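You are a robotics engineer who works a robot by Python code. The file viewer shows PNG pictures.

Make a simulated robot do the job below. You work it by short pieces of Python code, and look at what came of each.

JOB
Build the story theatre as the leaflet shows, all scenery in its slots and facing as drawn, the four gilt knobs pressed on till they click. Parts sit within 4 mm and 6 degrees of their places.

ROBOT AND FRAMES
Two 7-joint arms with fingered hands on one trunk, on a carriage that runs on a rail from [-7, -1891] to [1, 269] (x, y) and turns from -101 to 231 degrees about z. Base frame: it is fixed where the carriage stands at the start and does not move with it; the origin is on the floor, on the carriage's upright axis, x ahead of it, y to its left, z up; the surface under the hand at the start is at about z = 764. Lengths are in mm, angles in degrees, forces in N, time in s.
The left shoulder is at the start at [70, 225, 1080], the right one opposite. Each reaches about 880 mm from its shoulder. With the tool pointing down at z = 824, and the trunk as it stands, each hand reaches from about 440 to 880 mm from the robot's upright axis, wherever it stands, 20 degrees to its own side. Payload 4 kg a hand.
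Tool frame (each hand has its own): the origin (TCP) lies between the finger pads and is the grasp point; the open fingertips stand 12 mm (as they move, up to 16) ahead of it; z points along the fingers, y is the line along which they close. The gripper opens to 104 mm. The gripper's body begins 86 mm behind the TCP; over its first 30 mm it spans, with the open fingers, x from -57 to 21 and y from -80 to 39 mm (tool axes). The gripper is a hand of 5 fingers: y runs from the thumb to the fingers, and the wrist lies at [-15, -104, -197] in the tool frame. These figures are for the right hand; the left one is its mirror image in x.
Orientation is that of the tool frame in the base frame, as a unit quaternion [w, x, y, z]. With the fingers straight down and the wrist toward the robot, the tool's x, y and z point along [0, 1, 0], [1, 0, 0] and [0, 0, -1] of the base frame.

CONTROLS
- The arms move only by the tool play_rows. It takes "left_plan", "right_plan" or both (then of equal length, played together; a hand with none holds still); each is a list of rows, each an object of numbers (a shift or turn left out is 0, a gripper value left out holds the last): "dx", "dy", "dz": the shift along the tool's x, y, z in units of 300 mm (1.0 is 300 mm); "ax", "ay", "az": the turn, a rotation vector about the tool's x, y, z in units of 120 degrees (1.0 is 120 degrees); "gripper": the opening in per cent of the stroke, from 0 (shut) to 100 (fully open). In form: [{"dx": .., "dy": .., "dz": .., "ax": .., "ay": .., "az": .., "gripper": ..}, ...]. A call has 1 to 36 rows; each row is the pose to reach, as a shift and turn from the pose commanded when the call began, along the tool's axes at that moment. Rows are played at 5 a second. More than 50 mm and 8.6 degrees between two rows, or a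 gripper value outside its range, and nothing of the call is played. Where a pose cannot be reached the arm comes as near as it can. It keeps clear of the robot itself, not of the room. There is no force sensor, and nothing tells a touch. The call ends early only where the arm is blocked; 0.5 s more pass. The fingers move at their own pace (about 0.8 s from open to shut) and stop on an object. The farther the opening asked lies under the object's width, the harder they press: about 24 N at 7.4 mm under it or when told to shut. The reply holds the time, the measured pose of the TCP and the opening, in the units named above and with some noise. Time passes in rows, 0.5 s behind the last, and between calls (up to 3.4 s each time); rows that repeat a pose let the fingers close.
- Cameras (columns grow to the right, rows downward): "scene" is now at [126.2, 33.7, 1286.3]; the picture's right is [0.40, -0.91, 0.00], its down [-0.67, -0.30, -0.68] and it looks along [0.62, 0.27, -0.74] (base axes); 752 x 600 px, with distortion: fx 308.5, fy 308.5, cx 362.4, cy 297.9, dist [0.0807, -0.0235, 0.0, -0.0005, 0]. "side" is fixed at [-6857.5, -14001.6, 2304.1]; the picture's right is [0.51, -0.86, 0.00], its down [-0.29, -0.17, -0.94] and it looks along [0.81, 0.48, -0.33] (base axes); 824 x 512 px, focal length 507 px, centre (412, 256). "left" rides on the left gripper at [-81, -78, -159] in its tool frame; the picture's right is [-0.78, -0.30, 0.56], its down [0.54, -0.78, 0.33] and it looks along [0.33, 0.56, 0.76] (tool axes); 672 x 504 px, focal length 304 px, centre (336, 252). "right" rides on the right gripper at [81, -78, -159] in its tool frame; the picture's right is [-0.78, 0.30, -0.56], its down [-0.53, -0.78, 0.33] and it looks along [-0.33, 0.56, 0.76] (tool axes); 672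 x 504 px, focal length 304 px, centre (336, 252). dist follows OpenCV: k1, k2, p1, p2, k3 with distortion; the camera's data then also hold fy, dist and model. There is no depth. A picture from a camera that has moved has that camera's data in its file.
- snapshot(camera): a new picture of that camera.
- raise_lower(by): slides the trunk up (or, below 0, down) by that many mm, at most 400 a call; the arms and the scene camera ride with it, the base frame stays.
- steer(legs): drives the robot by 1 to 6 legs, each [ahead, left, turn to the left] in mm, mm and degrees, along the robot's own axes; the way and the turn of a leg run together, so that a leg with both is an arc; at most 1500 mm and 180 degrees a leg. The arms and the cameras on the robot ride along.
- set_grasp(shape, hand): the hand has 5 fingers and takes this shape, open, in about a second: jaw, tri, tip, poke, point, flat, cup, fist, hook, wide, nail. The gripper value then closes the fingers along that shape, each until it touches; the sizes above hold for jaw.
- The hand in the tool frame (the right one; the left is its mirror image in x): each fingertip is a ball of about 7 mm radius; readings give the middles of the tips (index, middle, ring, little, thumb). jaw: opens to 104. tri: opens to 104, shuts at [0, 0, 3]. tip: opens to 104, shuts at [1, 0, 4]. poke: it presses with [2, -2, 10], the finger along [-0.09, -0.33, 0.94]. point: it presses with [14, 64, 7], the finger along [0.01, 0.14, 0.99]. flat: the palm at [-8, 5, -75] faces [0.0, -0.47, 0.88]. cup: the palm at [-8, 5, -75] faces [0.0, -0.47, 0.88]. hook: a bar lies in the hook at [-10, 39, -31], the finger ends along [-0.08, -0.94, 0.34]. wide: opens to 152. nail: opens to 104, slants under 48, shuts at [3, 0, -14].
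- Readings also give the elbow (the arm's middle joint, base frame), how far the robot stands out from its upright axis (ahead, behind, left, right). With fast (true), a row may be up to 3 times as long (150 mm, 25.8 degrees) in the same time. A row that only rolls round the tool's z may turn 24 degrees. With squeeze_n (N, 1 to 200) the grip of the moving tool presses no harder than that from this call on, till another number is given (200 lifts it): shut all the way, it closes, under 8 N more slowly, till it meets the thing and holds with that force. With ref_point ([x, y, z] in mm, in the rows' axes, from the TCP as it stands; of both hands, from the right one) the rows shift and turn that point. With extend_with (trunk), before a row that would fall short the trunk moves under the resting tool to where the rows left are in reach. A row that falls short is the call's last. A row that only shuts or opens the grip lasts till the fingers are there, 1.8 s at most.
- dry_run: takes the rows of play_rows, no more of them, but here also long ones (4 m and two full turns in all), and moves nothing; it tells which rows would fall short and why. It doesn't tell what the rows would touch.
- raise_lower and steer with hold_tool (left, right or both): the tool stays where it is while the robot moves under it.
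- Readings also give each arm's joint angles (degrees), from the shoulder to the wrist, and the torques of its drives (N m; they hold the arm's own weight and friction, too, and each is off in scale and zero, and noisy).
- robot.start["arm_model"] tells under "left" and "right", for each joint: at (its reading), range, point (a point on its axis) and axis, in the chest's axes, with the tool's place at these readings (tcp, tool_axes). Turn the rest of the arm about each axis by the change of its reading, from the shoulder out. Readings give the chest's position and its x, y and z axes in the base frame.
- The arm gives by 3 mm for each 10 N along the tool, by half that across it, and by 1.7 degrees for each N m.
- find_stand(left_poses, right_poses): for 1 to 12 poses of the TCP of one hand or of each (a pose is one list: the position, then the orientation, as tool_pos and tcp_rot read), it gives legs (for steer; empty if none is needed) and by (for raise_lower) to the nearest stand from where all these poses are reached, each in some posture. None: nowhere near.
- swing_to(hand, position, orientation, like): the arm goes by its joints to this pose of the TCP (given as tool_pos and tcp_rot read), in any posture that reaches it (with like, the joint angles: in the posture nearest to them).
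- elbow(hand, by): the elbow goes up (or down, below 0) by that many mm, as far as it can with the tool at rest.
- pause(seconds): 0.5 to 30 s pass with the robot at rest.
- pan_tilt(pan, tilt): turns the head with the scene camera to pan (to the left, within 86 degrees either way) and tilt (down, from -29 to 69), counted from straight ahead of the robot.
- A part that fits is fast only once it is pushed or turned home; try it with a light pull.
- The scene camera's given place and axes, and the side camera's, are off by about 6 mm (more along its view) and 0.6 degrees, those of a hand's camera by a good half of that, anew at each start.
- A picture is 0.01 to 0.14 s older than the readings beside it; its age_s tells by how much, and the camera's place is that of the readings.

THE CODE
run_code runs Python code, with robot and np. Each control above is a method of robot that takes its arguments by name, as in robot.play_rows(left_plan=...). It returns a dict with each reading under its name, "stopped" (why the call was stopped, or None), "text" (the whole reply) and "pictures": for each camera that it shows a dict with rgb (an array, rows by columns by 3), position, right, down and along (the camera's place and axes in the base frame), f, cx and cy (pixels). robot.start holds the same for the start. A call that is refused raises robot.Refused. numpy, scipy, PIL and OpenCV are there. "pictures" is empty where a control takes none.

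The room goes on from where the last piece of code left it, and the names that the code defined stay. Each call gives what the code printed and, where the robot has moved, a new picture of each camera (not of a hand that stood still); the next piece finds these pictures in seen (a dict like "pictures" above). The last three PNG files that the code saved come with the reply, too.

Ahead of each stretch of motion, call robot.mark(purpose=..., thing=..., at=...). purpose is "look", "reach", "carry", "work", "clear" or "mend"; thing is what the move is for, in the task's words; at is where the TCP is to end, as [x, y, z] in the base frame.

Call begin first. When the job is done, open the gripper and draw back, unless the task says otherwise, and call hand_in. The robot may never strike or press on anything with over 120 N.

Request:
begin()

```text
The code runs in /workdir/runs/start0.
time_s: 0.0
left_tool_pos: [424.1, 458.9, 1112.2]
left_tcp_rot: [0.0, 0.707, 0.707, 0.0]
left_opening: 103.7
left_shape: jaw
left_fingertips: [[-6.0, 57.7, 3.0], [10.8, 58.8, 4.1], [27.6, 60.2, 0.3], [43.3, 57.0, -19.1], [0.1, -59.2, 1.9]]
left_joint angles: [10.2, 94.0, 30.0, 107.8, 94.3, -91.9, 19.8]
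left_joint torques: [6.2, 14.73, 5.91, -0.53, -0.34, 0.53, 0.11]
left_elbow: [81.1, 561.6, 1117.3]
right_tool_pos: [619.4, 77.8, 1086.9]
right_tcp_rot: [-0.001, 0.707, 0.707, 0.0]
right_opening: 103.7
right_shape: jaw
right_fingertips: [[6.0, 58.1, 3.7], [-11.6, 58.8, 3.7], [-28.2, 58.7, 0.1], [-42.6, 57.0, -19.5], [0.2, -58.8, 0.8]]
right_joint angles: [108.2, 2.3, -80.0, 68.6, -110.8, 91.3, -115.5]
right_joint torques: [17.98, 1.76, 5.85, -0.57, -0.74, -0.42, -0.01]
right_elbow: [391.0, -219.2, 1190.2]
trunk travel left (down, up): [-575.0, 365.0]
robot x, y, heading: [-0.3, 0.8, -0.1]
stands out: [696.0, 228.0, 628.0, 2111.0]
chest position: [-0.3, 0.7, 1079.2]
chest axes: [[1.0, 0.0, 0.0], [0.0, 1.0, 0.0], [0.0, 0.0, 1.0]]
head pan, tilt: [23.8, 47.4]
at 0 s; pictures: scene, right, left, side
```

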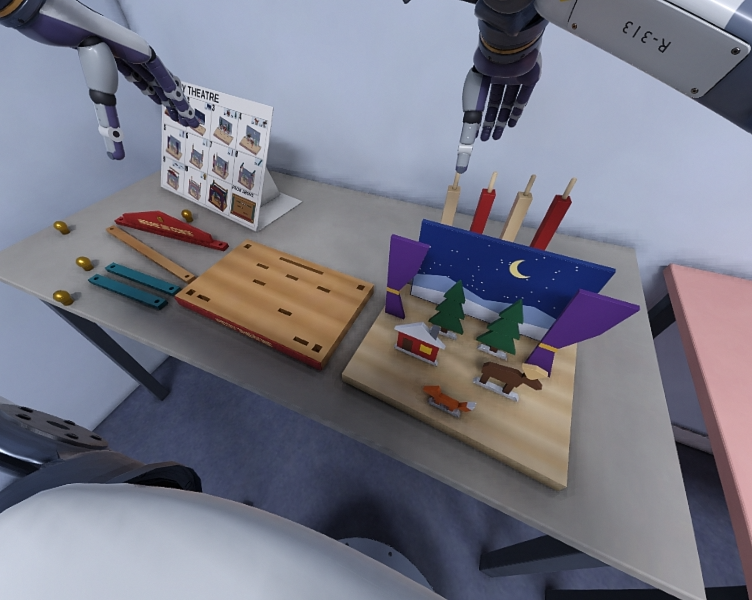

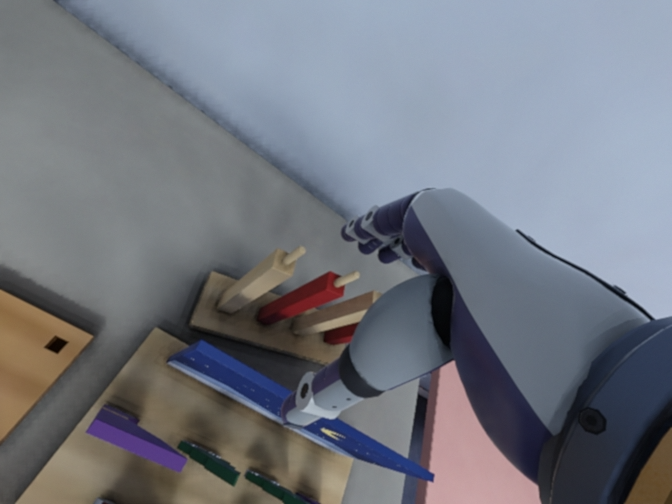

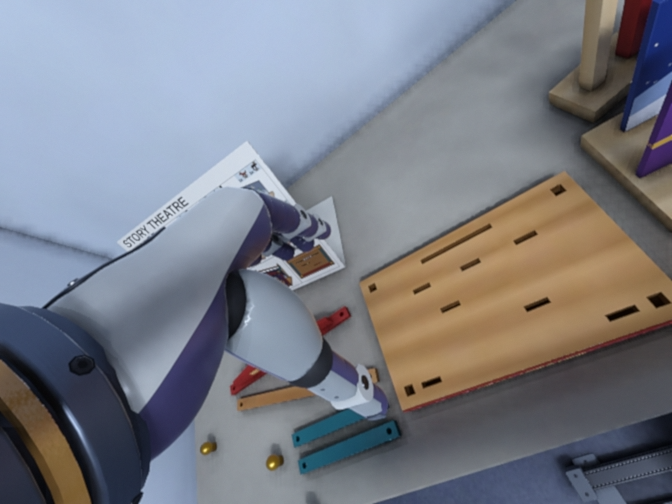

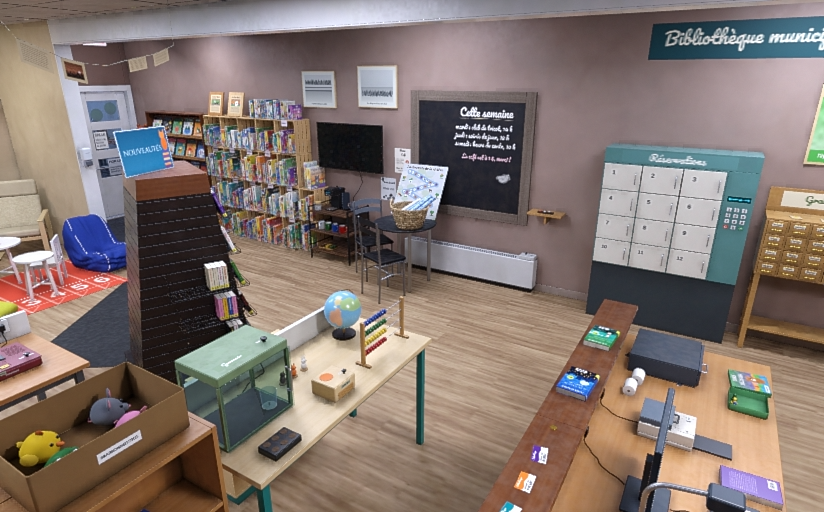

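```python
import json, os
s=robot.start
print(s.keys())
print(s['text'])
print(json.dumps(s['arm_model'],indent=0,default=str)[:4000])
for k,p in s['pictures'].items():
    print(k,{a:(b if a!='rgb' else b.shape) for a,b in p.items()})
print([m for m in dir(robot) if not m.startswith('_')])
print(os.getcwd(),os.listdir('.'))
from PIL import Image
im=Image.fromarray(s['pictures']['scene']['rgb'])
im.crop((140,60,320,250)).resize((1080,1140),Image.LANCZOS).save('a.png')
```

```text
dict_keys(['stopped', 'text', 'time_s', 'left_tool_pos', 'left_tcp_rot', 'left_opening', 'left_shape', 'left_fingertips', 'left_joint angles', 'left_joint torques', 'left_elbow', 'right_tool_pos', 'right_tcp_rot', 'right_opening', 'right_shape', 'right_fingertips', 'right_joint angles', 'right_joint torques', 'right_elbow', 'trunk travel left (down, up)', 'robot x, y, heading', 'stands out', 'chest position', 'chest axes', 'head pan, tilt', 'pictures', 'arm_model'])
time_s: 0.0
left_tool_pos: [424.1, 458.9, 1112.2]
left_tcp_rot: [0.0, 0.707, 0.707, 0.0]
left_opening: 103.7
left_shape: jaw
left_fingertips: [[-6.0, 57.7, 3.0], [10.8, 58.8, 4.1], [27.6, 60.2, 0.3], [43.3, 57.0, -19.1], [0.1, -59.2, 1.9]]
left_joint angles: [10.2, 94.0, 30.0, 107.8, 94.3, -91.9, 19.8]
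left_joint torques: [6.2, 14.73, 5.91, -0.53, -0.34, 0.53, 0.11]
left_elbow: [81.1, 561.6, 1117.3]
right_tool_pos: [619.4, 77.8, 1086.9]
right_tcp_rot: [-0.001, 0.707, 0.707, 0.0]
right_opening: 103.7
right_shape: jaw
right_fingertips: [[6.0, 58.1, 3.7], [-11.6, 58.8, 3.7], [-28.2, 58.7, 0.1], [-42.6, 57.0, -19.5], [0.2, -58.8, 0.8]]
right_joint angles: [108.2, 2.3, -80.0, 68.6, -110.8, 91.3, -115.5]
right_joint torques: [17.98, 1.76, 5.85, -0.57, -0.74, -0.42, -0.01]
right_elbow: [391.0, -219.2, 1190.2]
trunk travel left (down, up): [-575.0, 365.0]
robot x, y, heading: [-0.3, 0.8, -0.1]
stands out: [696.0, 228.0, 628.0, 2111.0]
chest position: [-0.3, 0.7, 1079.2]
chest axes: [[1.0, 0.0, 0.0], [0.0, 1.0, 0.0], [0.0, 0.0, 1.0]]
head pan, tilt: [23.8, 47.4]
{
"left": {
"at": [
10.19,
93.97,
29.99,
107.82,
94.34,
-91.88,
19.75
],
"range": [
[
-66.0,
170.0
],
[
-23.0,
147.0
],
[
-147.0,
147.0
],
[
2.0,
144.0
],
[
-164.0,
164.0
],
[
-115.0,
115.0
],
[
-172.0,
172.0
]
],
"point": [
[
70.0,
155.0,
0.0
],
[
70.0,
225.0,
0.0
],
[
68.7,
326.8,
7.0
],
[
81.1,
563.5,
36.1
],
[
160.4,
547.6,
101.9
],
[
319.6,
474.0,
230.8
],
[
352.7,
474.0,
186.9
]
],
"axis": [
[
0.0,
-1.0,
0.0
],
[
0.9842,
0.0,
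0.1769
],
[
0.0123,
-0.9976,
-0.0682
],
[
0.6448,
0.06,
-0.762
],
[
-0.7314,
0.3382,
-0.5922
],
[
-0.2704,
-0.941,
-0.2035
],
[
-0.6018,
0.0002,
0.7986
]
],
"slides": [
false,
false,
false,
false,
false,
false,
false
],
"tcp": [
424.0,
459.0,
33.6
],
"tool_axes": [
[
0.0005,
1.0,
0.0002
],
[
1.0,
-0.0005,
0.0
],
[
0.0,
0.0002,
-1.0
]
]
},
"right": {
"at": [
108.19,
2.25,
-80.03,
68.64,
-110.81,
91.34,
-115.51
],
"range": [
[
-66.0,
170.0
],
[
-23.0,
147.0
],
[
-147.0,
147.0
],
[
2.0,
144.0
],
[
-164.0,
164.0
],
[
-115.0,
115.0
],
[
-172.0,
172.0
]
],
"point": [
[
70.0,
-155.0,
0.0
],
[
70.0,
-225.0,
0.0
],
[
166.8,
-229.0,
31.8
],
[
392.4,
-218.7,
109.6
],
[
444.0,
-134.2,
142.6
],
[
515.7,
62.1,
203.1
],
[
548.8,
62.1,
159.2
]
],
"axis": [
[
0.0,
-1.0,
0.0
],
[
0.3122,
0.0,
-0.95
],
[
0.9493,
-0.0393,
0.312
],
[
-0.314,
-0.1729,
0.9335
],
[
0.3297,
0.9022,
0.278
],
[
-0.7207,
0.4307,
-0.5431
],
[
0.6019,
0.0001,
-0.7986
]
],
"slides": [
false,
false,
false,
false,
false,
false,
false
],
"tcp": [
620.2,
77.2,
5.9
],
"tool_axes": [
[
0.0,
1.0,
0.0002
],
[
1.0,
0.0,
0.0001
],
[
0.0001,
0.0002,
-1.0
]
]
}
}
scene {'position': array([ 126.2,   33.7, 1286.3]), 'right': array([ 0.4039, -0.9148,  0.    ]), 'down': array([-0.6735, -0.2973, -0.6768]), 'along': array([ 0.6191,  0.2734, -0.7362]), 'f': 308.5, 'cx': 362.4, 'cy': 297.9, 'fy': 308.5, 'dist': array([ 0.0807, -0.0235,  0.    , -0.0005,  0.    ]), 'model': 'radial', 'age_s': 0.045, 'rgb': (600, 752, 3)}
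right {'position': array([ 542.5,  158.2, 1244.3]), 'right': array([ 0.2968, -0.7771,  0.5551]), 'down': array([-0.7766, -0.5346, -0.3332]), 'along': array([ 0.5557, -0.3322, -0.7622]), 'f': 303.5, 'cx': 336.0, 'cy': 252.0, 'age_s': 0.03, 'rgb': (504, 672, 3)}
left {'position': array([ 347.8,  377.5, 1272. ]), 'right': array([-0.2955, -0.7761, -0.5571]), 'down': array([-0.7776,  0.5342, -0.3317]), 'along': array([ 0.555 ,  0.3351, -0.7613]), 'f': 303.5, 'cx': 336.0, 'cy': 252.0, 'age_s': 0.044, 'rgb': (504, 672, 3)}
side {'position': array([ -6857.5, -14001.6,   2304.1]), 'right': array([ 0.5104, -0.86  ,  0.    ]), 'down': array([-0.2864, -0.17  , -0.9429]), 'along': array([ 0.8109,  0.4812, -0.3331]), 'f': 506.6, 'cx': 412.0, 'cy': 256.0, 'age_s': 0.035, 'rgb': (512, 824, 3)}
['Refused', 'start']
/workdir/runs/start0 ['now.json', '.link', '.new', '.mark', '.shown', 'printed.txt', 'pics']
at 0 s; pictures: a.png
```

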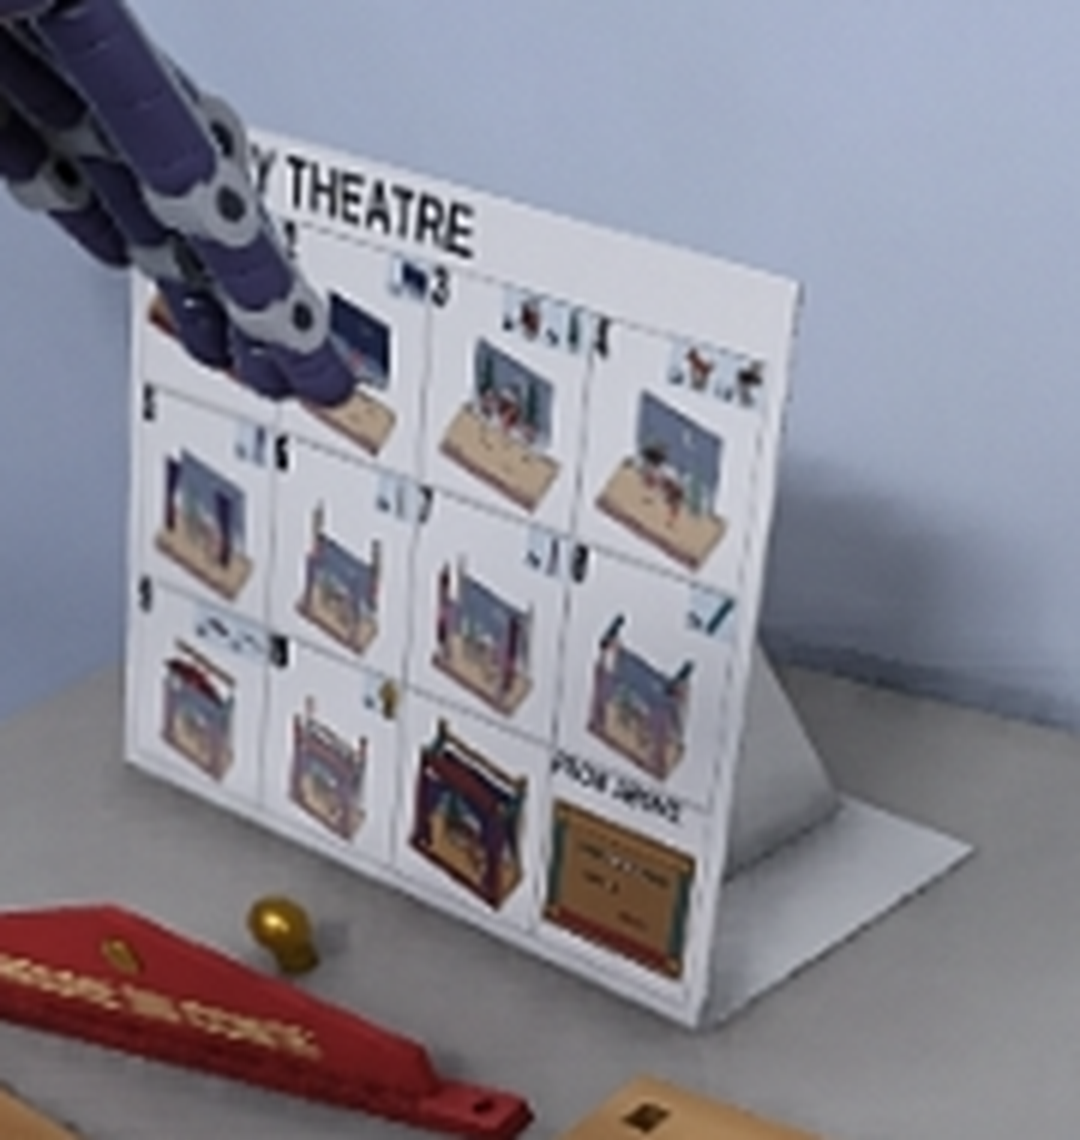

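```python
import cv2, pickle
from scipy.spatial.transform import Rotation as Rot
from PIL import Image, ImageDraw
np.set_printoptions(precision=2,suppress=True,linewidth=160)
def camR(p): 
    R=np.array([p['right'],p['down'],p['along']],float).T
    U,_,Vt=np.linalg.svd(R); return U@Vt
def Kof(p): return np.array([[p['f'],0,p['cx']],[0,p.get('fy',p['f']),p['cy']],[0,0,1.]])
def dof(p): return np.array(p.get('dist',np.zeros(5)),float)
def proj(p,X):
    X=np.atleast_2d(np.array(X,float)); Xc=(X-p['position'])@camR(p)
    uv,_=cv2.projectPoints(Xc,np.zeros(3),np.zeros(3),Kof(p),dof(p)); return uv[:,0]
def ray(p,uv):
    uv=np.atleast_2d(np.array(uv,float))
    n=cv2.undistortPointsIter(uv[:,None,:],Kof(p),dof(p),None,None,(3,50,1e-9))[:,0]
    d=np.c_[n,np.ones(len(n))]@camR(p).T
    return d/np.linalg.norm(d,axis=1,keepdims=True)
def onz(p,uv,z):
    d=ray(p,uv); t=(z-p['position'][2])/d[:,2]; return p['position']+d*t[:,None]
def tri(obs):
    A=np.zeros((3,3));b=np.zeros(3)
    for p,uv in obs:
        d=ray(p,uv)[0];M=np.eye(3)-np.outer(d,d);A+=M;b+=M@p['position']
    X=np.linalg.solve(A,b)
    return X,[np.round(proj(p,X)[0]-np.array(uv),1) for p,uv in obs]
def crop(p,box,sc,name,grid=True,pts=None,step=None,gamma=1.0):
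    rgb=p['rgb'] if isinstance(p,dict) else p
    if gamma!=1: rgb=(255*(rgb/255.)**gamma).astype(np.uint8)
    x0,y0,x1,y1=box
    im=Image.fromarray(rgb).crop(box).resize((int((x1-x0)*sc),int((y1-y0)*sc)),Image.BICUBIC)
    d=ImageDraw.Draw(im)
    if grid:
        st=step or (10 if sc>=5 else 20 if sc>=2.5 else 50)
        for x in range((x0//st+1)*st,x1,st):
            X=(x-x0+.5)*sc; d.line([X,0,X,8],fill=(255,255,0)); d.text((X-8,9),str(x),fill=(255,255,0))
            for y in range((y0//st+1)*st,y1,st):
                Y=(y-y0+.5)*sc; d.ellipse([X-1,Y-1,X+1,Y+1],fill=(0,255,255))
        for y in range((y0//st+1)*st,y1,st):
            Y=(y-y0+.5)*sc; d.line([0,Y,8,Y],fill=(255,255,0)); d.text((10,Y-5),str(y),fill=(255,255,0))
    if pts is not None:
        for u,v in pts:
            X=(u-x0+.5)*sc;Y=(v-y0+.5)*sc
            d.line([X-4,Y,X+4,Y],fill=(0,255,0)); d.line([X,Y-4,X,Y+4],fill=(0,255,0))
    if name: im.save(name)
    return im
S0=s['pictures']['scene'];L0=s['pictures']['left'];R0=s['pictures']['right']
crop(S0,(30,180,390,390),4,'a.png'); crop(S0,(330,160,660,500),3.5,'b.png'); crop(L0,(180,140,672,504),3,'c.png')
for n,uv,z in [('stage FL',(176,296),780),('stage FR',(322,360),780),('stage BR',(374,284),780),('stage BL',(248,239),780),('leaf BL',(161,187),764),('leaf BR',(256,231),764),('rack FL',(343,374),776),('rack FR',(567,485),776),('knob',(63,298),772),('knob',(84,264),772),('knob',(61,228),772),('knob',(187,216),772)]:
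    print(n,onz(S0,uv,z))
```

```text
stage FL [[392.67 596.55 780.  ]]
stage FR [[376.82 227.11 780.  ]]
stage BR [[603.03 214.77 780.  ]]
stage BL [[623.82 586.1  780.  ]]
leaf BL [[ 749.59 1026.25  764.  ]]
leaf BR [[679.01 606.56 764.  ]]
rack FL [[368.59 179.4  776.  ]]
rack FR [[ 345.44 -183.01  776.  ]]
knob [[298.46 813.46 772.  ]]
knob [[390.72 877.8  772.  ]]
knob [[ 465.57 1064.73  772.  ]]
knob [[648.2  818.32 772.  ]]
at 0 s; pictures: a.png, b.png, c.png
```

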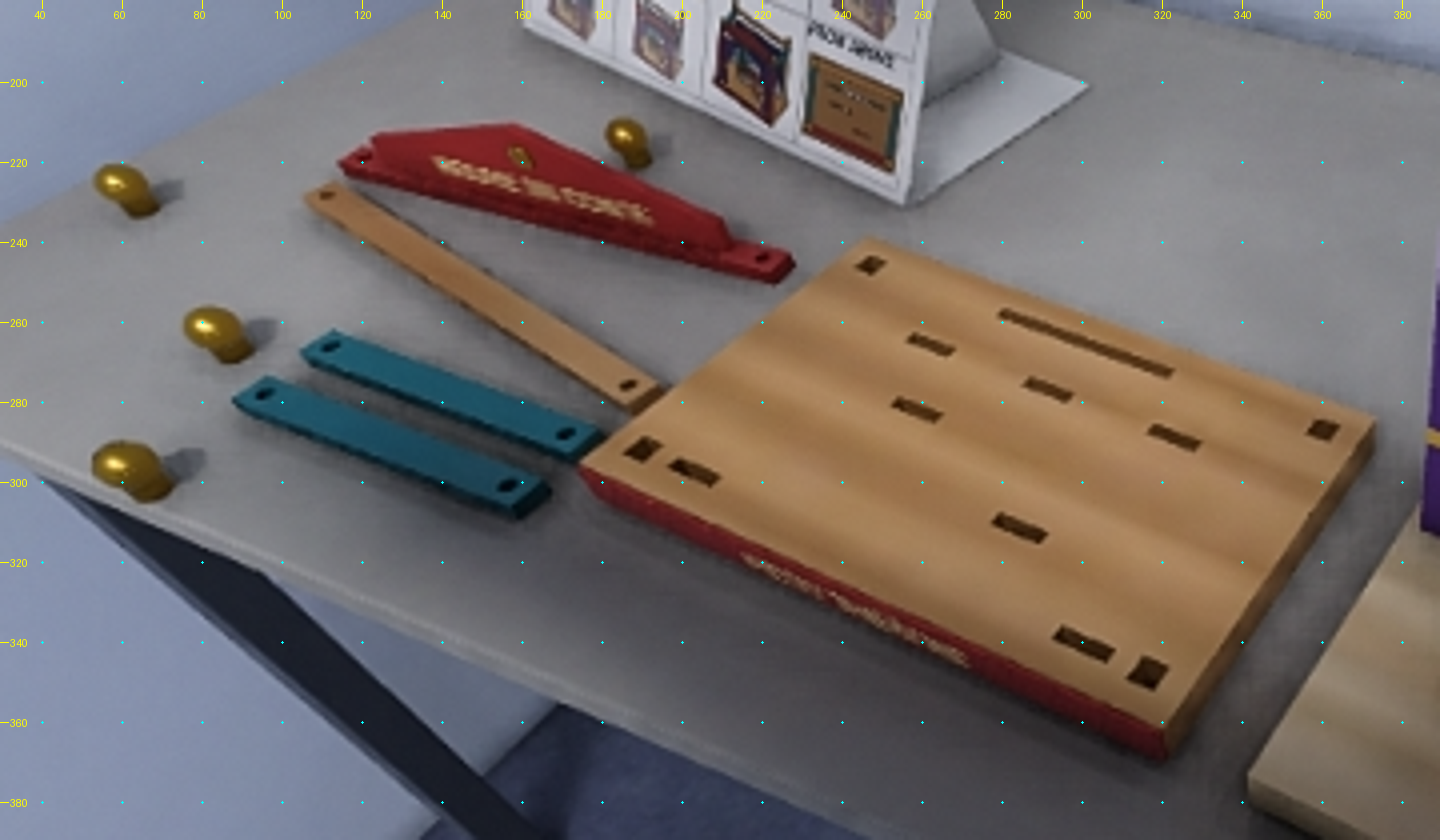

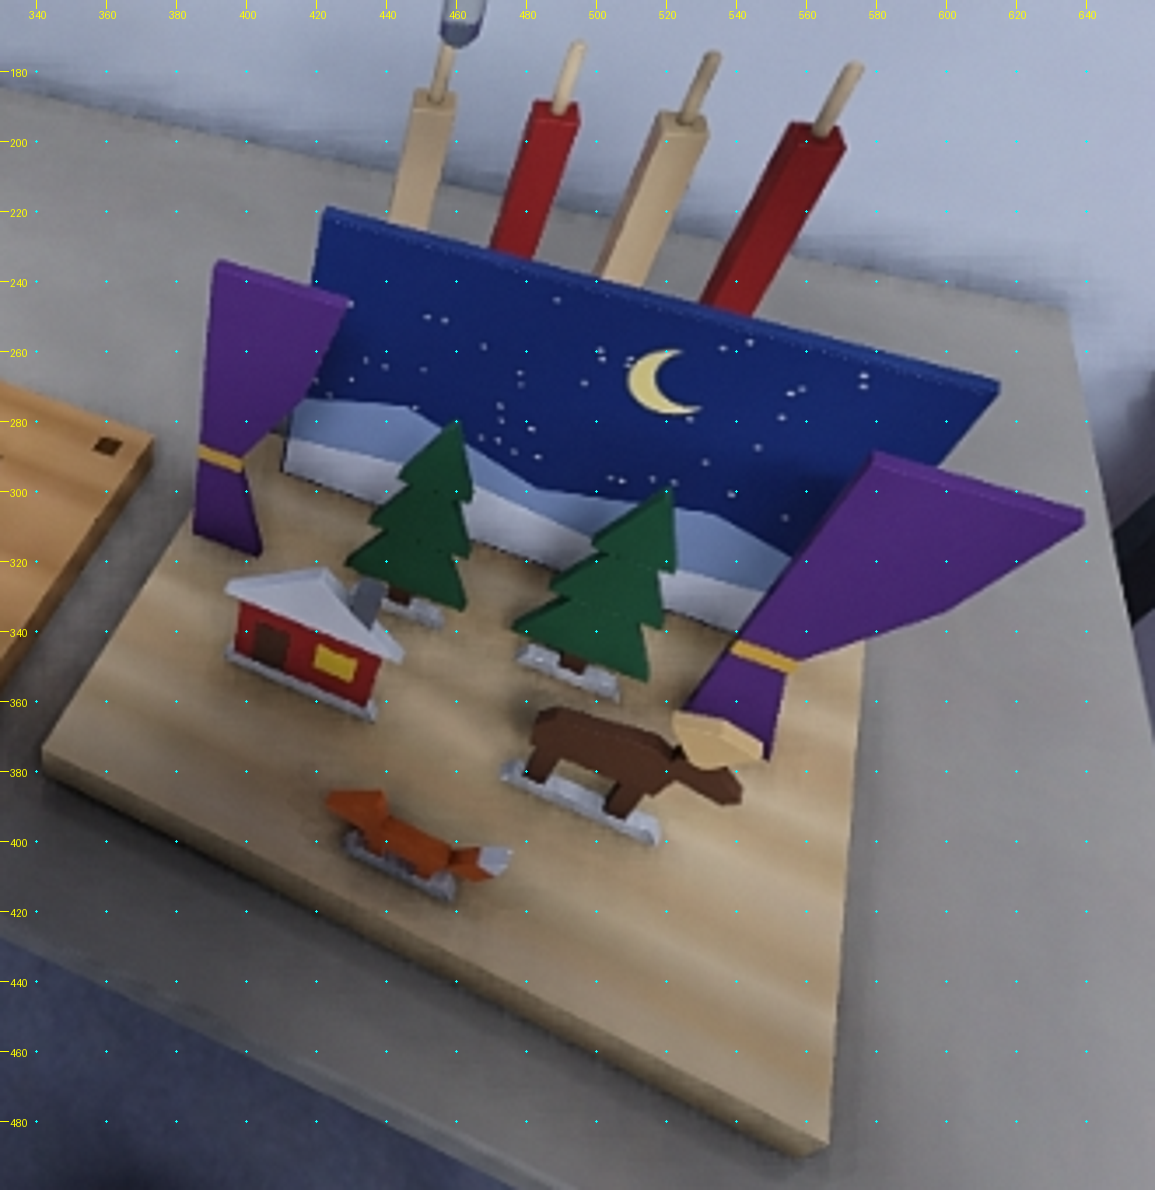

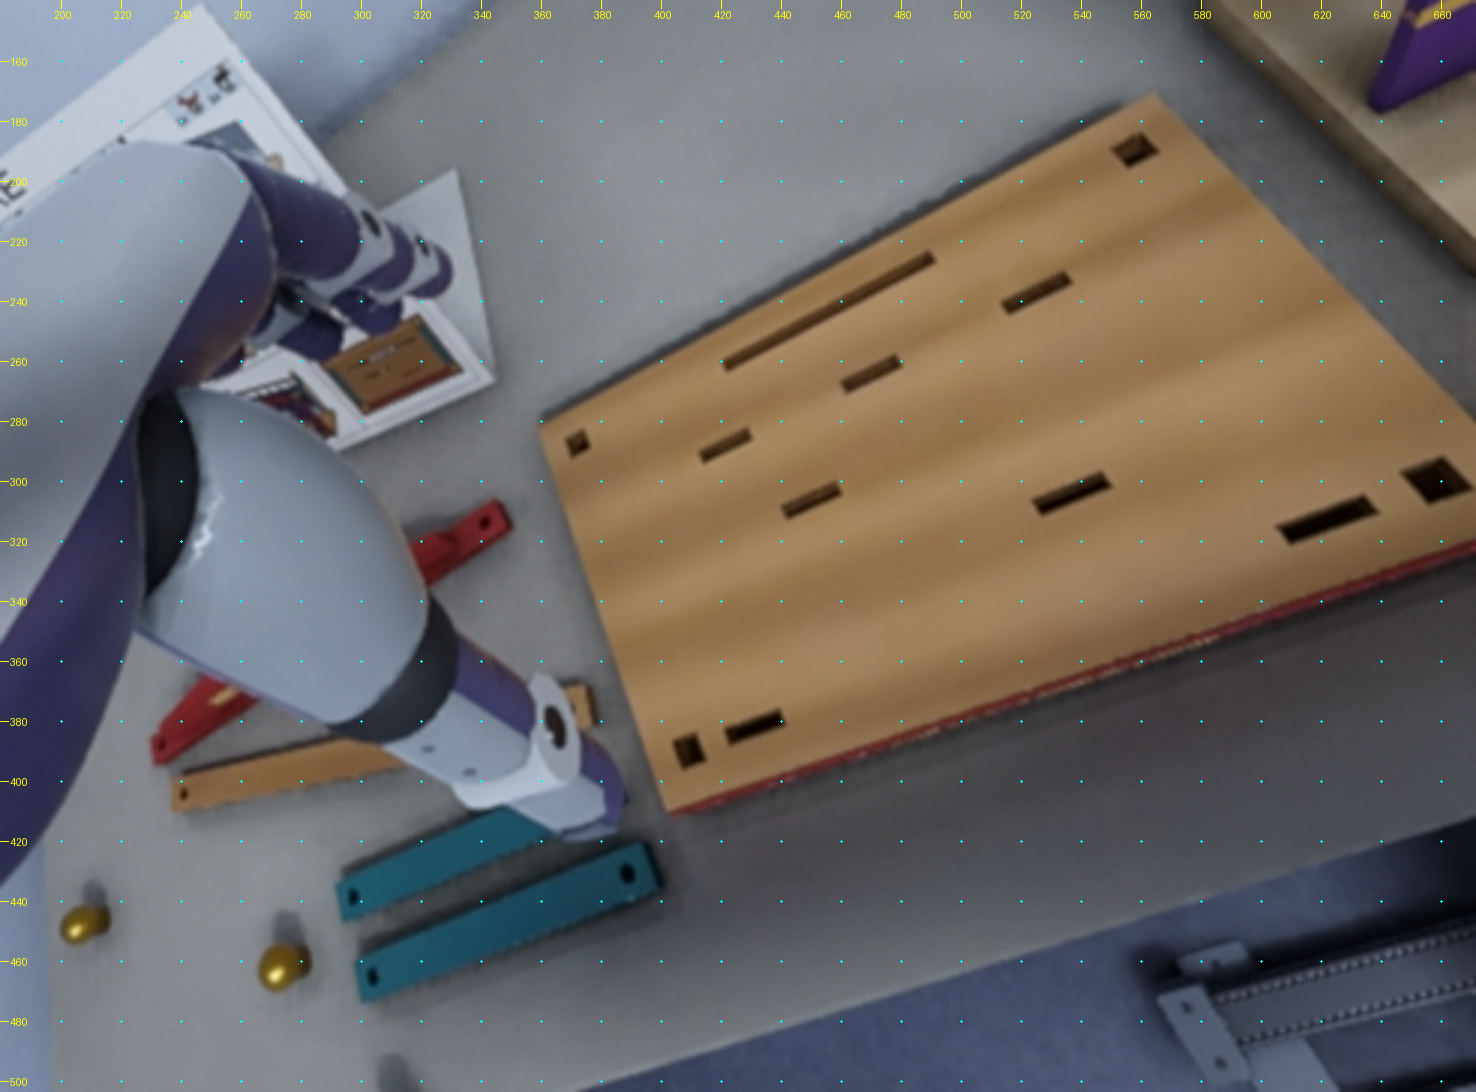

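```python
AM=s['arm_model']
def fk(hand,q,full=False):
    m=AM[hand]; R=np.eye(3); t=np.zeros(3); pts=[];axs=[]
    for i in range(7):
        a=np.array(m['axis'][i]);a=a/np.linalg.norm(a);p=np.array(m['point'][i])
        pts.append(R@p+t);axs.append(R@a)
        Ri=Rot.from_rotvec(a*np.radians(q[i]-m['at'][i])).as_matrix()
        t=t+R@(p-Ri@p);R=R@Ri
    P=R@np.array(m['tcp'])+t;T=R@np.array(m['tool_axes']).T
    return (P,T,np.array(pts),np.array(axs)) if full else (P,T)
def q2R(q): return Rot.from_quat([q[1],q[2],q[3],q[0]]).as_matrix()
def R2q(R): q=Rot.from_matrix(R).as_quat(); return [float(q[3]),float(q[0]),float(q[1]),float(q[2])]
for n,a,b in [('leaf TR',(272.7,107),(247,141)),('leaf BR',(256,231),(344,267)),('leaf TL',(163,76),(116,243)),('stage BL',(247,238.5),(359,281)),('stage BR',(374,284),(564.5,170.5)),('stage FL',(174.5,296),(402,410)),('knob',(59.5,225),(205,448)),('knob',(82,261),(273,463)),('hole BR',(360,287),(557.5,189.5)),('hole FR',(316,348),(658,299.5)),('hole FL',(190,291.7),(409,390)),('hole BL',(247,245.7),(372,287.3))]:
    print(n,*tri([(S0,a),(L0,b)]))
crop(R0,(60,220,460,504),3.5,'a.png')
for n,a,b in [('stage BR',(374,284),(94,335)),('hole BR',(360,287),(56,344)),('post1 tip',(458,173),(302,250)),('post2 tip',(494.5,172),(357,275)),('back TL',(422,219),(200,341)),('back TR',(615,269),(434,477)),('curt TL',(391,235),(86,431))]:
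    print(n,*tri([(S0,a),(R0,b)]))
```

```text
leaf TR [ 791.52  553.21 1044.25] [array([-0.1,  0.3]), array([-0.2, -0.4])]
leaf BR [663.69 589.89 779.1 ] [array([ 0.2, -0.1]), array([0. , 0.3])]
leaf TL [ 863.75  953.15 1044.65] [array([ 0.3, -0.3]), array([0.1, 0.5])]
stage BL [601.63 561.19 805.61] [array([ 0.8, -0.5]), array([-0. ,  1.2])]
stage BR [582.26 207.52 800.92] [array([-0.3,  0.3]), array([-0. , -0.6])]
stage FL [384.54 579.21 796.56] [array([ 1.3, -0.3]), array([-0.3,  1.8])]
knob [ 466.32 1054.86  783.38] [array([1.3, 0.1]), array([-0.7,  1.1])]
knob [387.28 855.29 792.  ] [array([1.7, 0. ]), array([-0.8,  1.7])]
hole BR [561.33 231.6  801.87] [array([ 0., -0.]), array([0., 0.])]
hole FR [386.91 241.98 798.68] [array([ 0.7, -0.5]), array([0.1, 1.4])]
hole FL [404.46 555.06 801.09] [array([ 1.3, -0.4]), array([-0.2,  1.8])]
hole BL [577.19 542.57 805.94] [array([ 0.7, -0.4]), array([-0. ,  1.1])]
stage BR [578.65 205.75 805.85] [array([-0.1, -0. ]), array([0.3, 0. ])]
hole BR [557.2  229.39 806.49] [array([0.1, 0. ]), array([-0.4, -0.1])]
post1 tip [ 679.66   95.52 1030.36] [array([ 0.1, -0. ]), array([-0.2, -0. ])]
post2 tip [ 685.67   39.51 1038.34] [array([-0.8,  0.5]), array([ 1.4, -0. ])]
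back TL [587.82 125.69 986.05] [array([ 0.2, -0. ]), array([-0.4, -0. ])]
back TR [ 566.87 -150.54  985.79] [array([-2.1,  1. ]), array([2.5, 0.1])]
curt TL [516.39 156.61 991.72] [array([-0.2, -0. ]), array([0.6, 0. ])]
at 0 s; pictures: a.png
```

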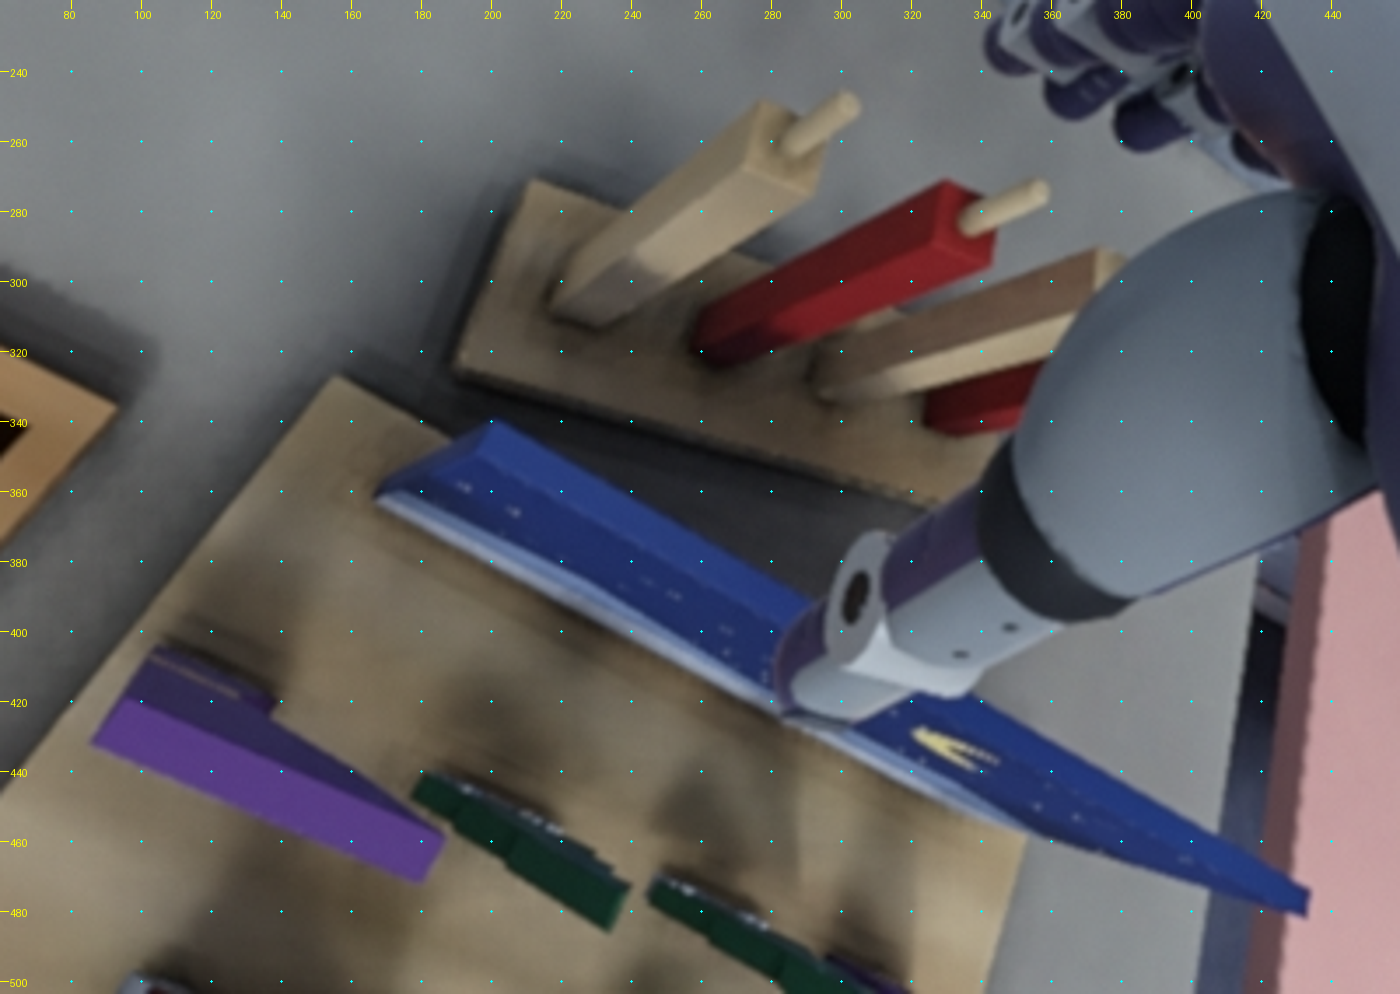

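```python
for n,uv in [('fox',(443,409)),('moose',(495,390)),('house',(416,356)),('tree1',(443,333)),('tree2',(492,353)),('curt1',(394,315)),('curt2',(536,371)),('back L',(410,295)),('rackFL',(342,373)),('rackFR',(566,485))]:
    print(n,onz(S0,uv,795))
def Rz(a): return Rot.from_euler('z',a,degrees=True).as_matrix()
def Rx(a): return Rot.from_euler('x',a,degrees=True).as_matrix()
def Ry(a): return Rot.from_euler('y',a,degrees=True).as_matrix()
DOWN=np.array([[0,1,0],[1,0,0],[0,0,-1.]]).T
def ori(yaw,pitch=0,roll=0):
    # pitch>0: fingers point forward (about tool x); roll about tool y
    return Rz(yaw)@DOWN@Rx(-pitch)@Ry(roll)
print(ori(0,20)[:,2],ori(0,0,20)[:,2])
RNG={h:np.array(AM[h]['range']) for h in AM}
def ik(hand,P,T,q0,it=80,center=0.02):
    q=np.array(q0,float);lo,hi=RNG[hand].T;mid=(lo+hi)/2;half=(hi-lo)/2
    for k in range(it):
        p,R,pts,ax=fk(hand,q,True)
        e=np.r_[(P-p)/300,Rot.from_matrix(T@R.T).as_rotvec()]
        J=np.vstack([np.cross(ax,p-pts).T/300,ax.T])
        Ji=J.T@np.linalg.inv(J@J.T+1e-4*np.eye(6))
        g=-((q-mid)/half)**5*0.3 if k<it-10 else np.zeros(7)
        dq=Ji@e+(np.eye(7)-Ji@J)@g*(center/0.02)
        n=np.abs(dq).max()
        if n>0.35:dq*=0.35/n
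        q=np.clip(q+np.degrees(dq),lo,hi)
        if k>15 and np.linalg.norm(e)<1e-4 and n<2e-3:break
    p,R=fk(hand,q)
    return q,np.linalg.norm(P-p),np.degrees(np.linalg.norm(Rot.from_matrix(T@R.T).as_rotvec())),np.min(np.minimum(q-lo,hi-q))
def tochest(P,T,stand):
    cy,hd,cz=stand;Rr=Rz(hd);return Rr.T@(np.array(P,float)-[0,cy,cz]),Rr.T@T
def follow(hand,q,poses,stand,verbose=True):
    out=[]
    for n,P,T in poses:
        Pc,Tc=tochest(P,T,stand);p,R=fk(hand,q);rv=Rot.from_matrix(Tc@R.T).as_rotvec()
        for f in (0.25,.5,.75):
            q,*_=ik(hand,p+(Pc-p)*f,Rot.from_rotvec(rv*f).as_matrix()@R,q,it=15)
        q,ep,er,mg=ik(hand,Pc,Tc,q)
        el=Rz(stand[1])@fk(hand,q,True)[2][3]+[0,stand[0],stand[2]]
        out.append((n,ep,er,mg))
        if verbose: print(f'{n:14s} err {ep:5.1f} {er:4.1f} margin {mg:5.1f}',np.round(q),'elbow',np.round(el))
    return q,out
qR=np.array(s['right_joint angles']);qL=np.array(s['left_joint angles'])
posesR=[('back',(577,-10,970),ori(-3)),('backS',(575,387,975),ori(-3)),('house',(430,110,850),ori(-3)),('treeS',(545,470,890),ori(-3)),('fox',(390,5,825),ori(-3)),('mid',(420,200,950),ori(90)),('foxS180',(450,340,830),ori(177)),('mooseS180',(490,450,850),ori(177)),('curtS180',(390,275,975),ori(177)),('mid',(420,200,1050),ori(90)),('curtS',(405,520,975),ori(-3)),('post4',(700,-80,980),ori(10)),('postS',(577,545,990),ori(0)),('postS',(387,240,990),ori(0))]
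for st in [(265,0,1080),(265,0,1230),(265,0,1330),(150,0,1280)]:
    print(st);follow('right',qR,posesR,st)
```

```text
fox [[369.76  -0.45 795.  ]]
moose [[437.57 -71.25 795.  ]]
house [[446.56  67.56 795.  ]]
tree1 [[517.83  35.   795.  ]]
tree2 [[509.8  -56.87 795.  ]]
curt1 [[521.92 137.4  795.  ]]
curt2 [[ 503.34 -130.13  795.  ]]
back L [[589.09 124.75 795.  ]]
rackFL [[360.59 176.44 795.  ]]
rackFR [[ 336.71 -173.74  795.  ]]
[ 0.34  0.   -0.94] [ 0.    0.34 -0.94]
(265, 0, 1080)
back           err   0.0  0.0 margin  34.9 [ 105.   61.  -93.  109. -109.   74. -126.] elbow [ 249. -246. 1126.]
backS          err   0.0  0.0 margin  21.3 [ 112.   -2. -101.   80. -103.   79.  -93.] elbow [ 386.   70. 1204.]
house          err   0.0  0.0 margin   4.0 [  94.   52. -102.  140. -132.   84.  -84.] elbow [ 295. -216. 1093.]
treeS          err   0.0  0.0 margin   7.5 [ 102.  -15. -103.   71. -111.   79.  -86.] elbow [ 386.  149. 1144.]
fox            err  21.7  3.0 margin   0.0 [  63.   80.  -78.  144. -140.   75. -104.] elbow [ 142. -291. 1048.]
mid            err  15.7 23.4 margin   0.0 [  63.   35.  -44.  117.  -87.   90. -172.] elbow [ 333. -144.  965.]
foxS180        err  37.0 141.9 margin   0.0 [  78.  -23.  -73.   16.  -85.  115. -172.] elbow [ 371.  189. 1024.]
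mooseS180      err 153.6 137.4 margin   1.8 [  90.  -15.  -64.   22.  -79.  113. -170.] elbow [ 394.  146. 1090.]
curtS180       err 166.6 96.5 margin   0.0 [  75.  -18.  -41.   52.  -69.  115. -172.] elbow [ 383.  158. 1015.]
mid            err  10.8 16.1 margin   0.0 [  71.   24.  -32.  111.  -83.  106. -172.] elbow [373. -90. 995.]
curtS          err  10.8  1.2 margin   0.0 [121. -23. -97.  80. -94.  86. -73.] elbow [ 332.  191. 1236.]
post4          err   0.0  0.0 margin   4.4 [ 100.   50.  -89.   71.  -94.   64. -168.] elbow [ 299. -209. 1121.]
postS          err  95.9  8.1 margin   0.0 [ 107.  -23.  -95.   38. -105.   80. -108.] elbow [ 362.  191. 1169.]
postS          err   0.0  0.0 margin  11.2 [126.  24. -99. 133. -96.  84. -71.] elbow [ 327.  -83. 1266.]
(265, 0, 1230)
back           err   0.0  0.0 margin  33.9 [  84.   61.  -94.  110. -128.   62. -117.] elbow [ 251. -248. 1210.]
backS          err   0.0  0.0 margin  20.4 [  95.   -3. -107.   81. -120.   74.  -84.] elbow [ 408.   74. 1257.]
house          err   0.0  0.0 margin   3.6 [  67.   49. -104.  129. -160.   78.  -83.] elbow [ 285. -206. 1133.]
treeS          err   0.0  0.0 margin   5.6 [  83.  -17. -108.   65. -128.   74.  -82.] elbow [ 386.  160. 1184.]
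fox            err  17.6  5.0 margin   0.0 [  24.   70.  -66.  133. -164.   65. -101.] elbow [ 133. -273. 1110.]
mid            err  22.5 33.6 margin   0.0 [  69.   46.  -79.  116.  -90.   58. -172.] elbow [ 304. -191. 1143.]
foxS180        err  21.1 159.1 margin   0.0 [  67.  -23.  -81.    2.  -89.  102. -172.] elbow [ 352.  191. 1112.]
mooseS180      err 122.7 156.7 margin   0.0 [  74.  -23.  -77.    2.  -85.  104. -172.] elbow [ 365.  191. 1150.]
curtS180       err 765.8 179.1 margin   0.0 [ 170.  -23.  -91.    2.  -99.   97. -172.] elbow [ 125.  191. 1530.]
mid            err 750.6 58.0 margin   0.0 [ 170.  -23.  -64.    2.  -73.   79. -172.] elbow [ 114.  189. 1533.]
curtS          err 696.1 61.6 margin   0.0 [ 170.  -23.  -54.    2.  -64.  115. -172.] elbow [ 112.  188. 1534.]
post4          err 895.5 24.9 margin   0.0 [ 170.  -23.  -69.    2.  -80.  115. -172.] elbow [ 116.  190. 1532.]
postS          err 769.0 25.7 margin   0.0 [ 170.  -23.  -83.    2.  -93.  114. -172.] elbow [ 121.  191. 1531.]
postS          err 750.7 50.2 margin   0.0 [ 164.  -23.  -99.    2. -109.   96. -172.] elbow [ 156.  191. 1523.]
(265, 0, 1330)
back           err   0.0  0.0 margin  23.0 [  70.   58.  -93.  104. -141.   54. -112.] elbow [ 256. -237. 1262.]
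backS          err   0.0  0.0 margin  18.6 [  84.   -4. -110.   75. -131.   70.  -82.] elbow [ 405.   85. 1286.]
house          err  25.1  7.2 margin   0.0 [  63.   43. -115.  116. -164.   70.  -73.] elbow [ 298. -179. 1202.]
treeS          err   0.0  0.0 margin   2.3 [  70.  -21. -112.   52. -137.   67.  -83.] elbow [ 359.  177. 1214.]
fox            err  52.0 16.0 margin   0.0 [   7.   58.  -55.  119. -164.   57. -105.] elbow [ 103. -241. 1141.]
mid            err  26.4 39.5 margin   0.0 [  72.   43. -100.  109.  -91.   40. -172.] elbow [ 317. -179. 1247.]
foxS180        err  76.5 154.6 margin   0.0 [  62.  -20.  -81.   10.  -88.   96. -172.] elbow [ 348.  176. 1188.]
mooseS180      err 126.4 157.0 margin   0.0 [  64.  -23.  -82.    4.  -87.   96. -172.] elbow [ 345.  191. 1198.]
curtS180       err 816.6 167.2 margin   0.0 [ 170.  -23.  -84.    2.  -90.  106. -172.] elbow [ 121.  191. 1631.]
mid            err 761.4 105.3 margin   0.0 [ 152.  -23. -100.    2. -107.   81. -172.] elbow [ 216.  191. 1598.]
curtS          err 783.6 45.8 margin   0.0 [ 133.  -23. -100.    2. -107.   67. -172.] elbow [ 297.  191. 1534.]
post4          err 956.7 49.5 margin   0.0 [ 145.  -23.  -66.    2.  -73.   64. -172.] elbow [ 240.  190. 1584.]
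postS          err 820.2 62.4 margin   0.0 [ 156.  -23.  -59.    2.  -67.   75. -172.] elbow [ 185.  189. 1614.]
postS          err 854.6 69.3 margin   0.0 [ 170.  -23.  -51.    2.  -61.   93. -172.] elbow [ 111.  187. 1634.]
(150, 0, 1280)
back           err   0.0  0.0 margin  26.5 [  83.   44. -102.  108. -137.   67.  -98.] elbow [ 328. -295. 1246.]
backS          err  11.7  0.9 margin   0.0 [  84.  -23. -105.   51. -125.   73.  -92.] elbow [ 373.   76. 1242.]
house          err   0.0  0.0 margin   9.2 [  77.   20. -122.  115. -155.   80.  -60.] elbow [ 384. -177. 1197.]
treeS          err 265.4 19.8 margin   0.0 [  67.  -23. -104.   22. -136.   67.  -96.] elbow [ 349.   76. 1156.]
fox            err  27.7  7.5 margin   0.0 [  68.   42. -122.  125. -164.   77.  -66.] elbow [ 312. -288. 1170.]
mid            err  11.9 17.7 margin   0.0 [  89.   24. -113.  107.  -91.   32. -172.] elbow [ 388. -197. 1268.]
foxS180        err 125.1 158.9 margin   0.0 [  65.  -23.  -80.    2.  -87.   98. -172.] elbow [ 349.   76. 1156.]
mooseS180      err 232.0 154.6 margin   7.3 [  64.  -14.  -79.   22.  -86.  101. -165.] elbow [ 364.   26. 1140.]
curtS180       err  77.1 115.2 margin   0.0 [  67.  -22.  -74.   46.  -87.  105. -172.] elbow [ 356.   70. 1165.]
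mid            err  11.2 16.7 margin   0.0 [  84.   28.  -89.  111.  -90.   54. -172.] elbow [ 377. -219. 1247.]
curtS          err 225.3 18.9 margin   0.0 [  74.  -23.  -99.   55. -137.   93.  -78.] elbow [ 363.   76. 1195.]
post4          err   0.0  0.0 margin  31.3 [  87.   41. -103.   77. -112.   43. -141.] elbow [ 340. -281. 1261.]
postS          err 383.9 29.2 margin   0.0 [  79.  -23. -101.   13. -125.   70. -105.] elbow [ 369.   76. 1218.]
postS          err   0.0  0.0 margin  19.0 [ 100.   -4. -114.  117. -124.   84.  -51.] elbow [ 404.  -33. 1333.]
at 0 s; pictures: none, as the robot has not moved
```

```python
import time
def rodr(a,th):
    # a (3,), th (N,)
    K=np.array([[0,-a[2],a[1]],[a[2],0,-a[0]],[-a[1],a[0],0]])
    return np.eye(3)+np.sin(th)[:,None,None]*K+(1-np.cos(th))[:,None,None]*(K@K)
def fkN(hand,Q):
    m=AM[hand];N=len(Q);R=np.tile(np.eye(3),(N,1,1));t=np.zeros((N,3));pts=[];axs=[]
    for i in range(7):
        a=np.array(m['axis'][i]);a=a/np.linalg.norm(a);p=np.array(m['point'][i])
        pts.append(R@p+t);axs.append(R@a)
        Ri=rodr(a,np.radians(Q[:,i]-m['at'][i]))
        t=t+np.einsum('nij,nj->ni',R,p-Ri@p);R=R@Ri
    return R@np.array(m['tcp'])+t,R@np.array(m['tool_axes']).T,np.stack(pts,1),np.stack(axs,1)
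def ikN(hand,P,T,Q=None,N=60,it=60,gain=0.3):
    lo,hi=RNG[hand].T;mid=(lo+hi)/2;half=(hi-lo)/2
    if Q is None: Q=mid+half*np.random.RandomState(0).uniform(-.8,.8,(N,7))
    Q=np.array(Q,float)
    for k in range(it):
        p,R,pts,ax=fkN(hand,Q)
        e=np.c_[(P-p)/300,Rot.from_matrix(T@R.transpose(0,2,1)).as_rotvec()]
        J=np.concatenate([np.cross(ax,p[:,None]-pts)/300,ax],2).transpose(0,2,1)
        Ji=J.transpose(0,2,1)@np.linalg.inv(J@J.transpose(0,2,1)+1e-3*np.eye(6))
        g=-((Q-mid)/half)**5*gain*(k<it-8)
        dq=np.einsum('nij,nj->ni',Ji,e)+np.einsum('nij,nj->ni',np.eye(7)-Ji@J,g)
        n=np.abs(dq).max(1,keepdims=True);dq*=np.minimum(1,0.4/np.maximum(n,1e-9))
        Q=np.clip(Q+np.degrees(dq),lo,hi)
    p,R,pts,ax=fkN(hand,Q)
    err=np.linalg.norm(P-p,axis=1)+5*np.degrees(np.linalg.norm(Rot.from_matrix(T@R.transpose(0,2,1)).as_rotvec(),axis=1))
    return Q,err,np.minimum(Q-lo,hi-Q).min(1),pts[:,3]
def best(hand,P,T,stand,branch=None):
    Pc,Tc=tochest(P,T,stand);Q,err,mg,el=ikN(hand,Pc,Tc)
    ok=(err<2)&(el[:,2]+stand[2]>900)
    if branch is not None: ok&=(np.sign(Q[:,5])==branch)
    if not ok.any(): return None
    i=np.argmax(np.where(ok,mg,-1));return Q[i],mg[i],Rz(stand[1])@el[i]+[0,stand[0],stand[2]]
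t0=time.time()
pp=[('back',(577,-10,970),ori(-3)),('backS',(575,387,975),ori(-3)),('house',(446,67,850),ori(-3)),('treeS',(545,470,890),ori(-3)),('fox',(370,0,825),ori(-3)),('foxS',(450,340,830),ori(-3)),('fox180',(370,0,825),ori(177)),('moose180',(437,-70,850),ori(177)),('curt180',(500,-150,975),ori(177)),('foxS180',(450,340,830),ori(177)),('mooseS180',(490,450,850),ori(177)),('curtS180',(390,275,975),ori(177)),('curtS',(405,520,975),ori(-3)),('post4',(700,-80,980),ori(10)),('postS',(577,545,990),ori(0)),('postS',(387,240,990),ori(0))]
print([n for n,_,_ in pp])
for st in [(265,0,1080),(265,0,1230),(265,25,1080),(265,25,1230),(265,45,1200),(100,30,1200)]:
    r=[best('right',P,T,st) for n,P,T in pp]
    print(st,[None if a is None else int(a[1]) for a in r])
print(time.time()-t0)
```

```text
['back', 'backS', 'house', 'treeS', 'fox', 'foxS', 'fox180', 'moose180', 'curt180', 'foxS180', 'mooseS180', 'curtS180', 'curtS', 'post4', 'postS', 'postS']
(265, 0, 1080) [34, 22, 5, 8, None, 25, 16, 8, 8, 21, None, 21, None, 44, None, 11]
(265, 0, 1230) [33, 22, 16, 7, 8, 24, 25, 19, 11, 17, None, 28, None, 63, None, 8]
(265, 25, 1080) [19, 27, None, 30, None, 12, 17, 26, 20, 29, 23, 23, 23, 49, 28, None]
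(265, 25, 1230) [18, 32, 3, 33, 2, 19, 28, 28, 30, 34, 28, 29, 20, 52, 28, None]
(265, 45, 1200) [14, 19, None, 25, 1, 7, 21, 33, 39, 38, 34, 13, 23, 46, 27, None]
(100, 30, 1200) [11, 32, 2, 19, None, 28, 22, 28, 27, 32, None, 35, 5, 38, None, 11]
14.520142793655396
at 0 s; pictures: none, as the robot has not moved
```

```python
def snap(cam,n=8,verbose=False):
    rs=[robot.snapshot(camera=cam) for _ in range(n)]
    ps=[r['pictures'][cam] for r in rs]
    p=dict(ps[0]);p['rgb']=np.clip(np.mean([a['rgb'].astype(float) for a in ps],0)+.5,0,255).astype(np.uint8)
    for k in('position','right','down','along'): p[k]=np.mean([a[k] for a in ps],0)
    p['cam']=cam;p['rs']=[{k:v for k,v in r.items() if k!='pictures'} for r in rs]
    if verbose:
        print(rs[0]['text']);print(rs[-1].keys())
        for a in ps:print(a['position'],np.round(a['along']*1000,1))
    return p
V={}
V['S0']=snap('scene',verbose=True);V['L0']=snap('left',verbose=True);V['R0']=snap('right')
crop(V['S0'],(330,160,660,500),3.5,'b.png',grid=False)
```

```text
taken
dict_keys(['stopped', 'text', 'taken', 'pictures'])
[ 126.2   33.7 1286.3] [ 619.1  273.4 -736.2]
[ 126.2   33.7 1286.3] [ 619.1  273.4 -736.2]
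[ 126.2   33.7 1286.3] [ 619.1  273.4 -736.2]
[ 126.2   33.7 1286.3] [ 619.1  273.4 -736.2]
[ 126.2   33.7 1286.3] [ 619.1  273.4 -736.2]
[ 126.2   33.7 1286.3] [ 619.1  273.4 -736.2]
[ 126.2   33.7 1286.3] [ 619.1  273.4 -736.2]
[ 126.2   33.7 1286.3] [ 619.1  273.4 -736.2]
taken
dict_keys(['stopped', 'text', 'taken', 'pictures'])
[ 347.8  377.5 1272. ] [ 555.   335.1 -761.3]
[ 347.8  377.5 1272. ] [ 555.   335.1 -761.3]
[ 347.8  377.5 1272. ] [ 555.   335.1 -761.3]
[ 347.8  377.5 1272. ] [ 555.   335.1 -761.3]
[ 347.8  377.5 1272. ] [ 555.   335.1 -761.3]
[ 347.8  377.5 1272. ] [ 555.   335.1 -761.3]
[ 347.8  377.5 1272. ] [ 555.   335.1 -761.3]
[ 347.8  377.5 1272. ] [ 555.   335.1 -761.3]
at 0 s; pictures: b.png
```

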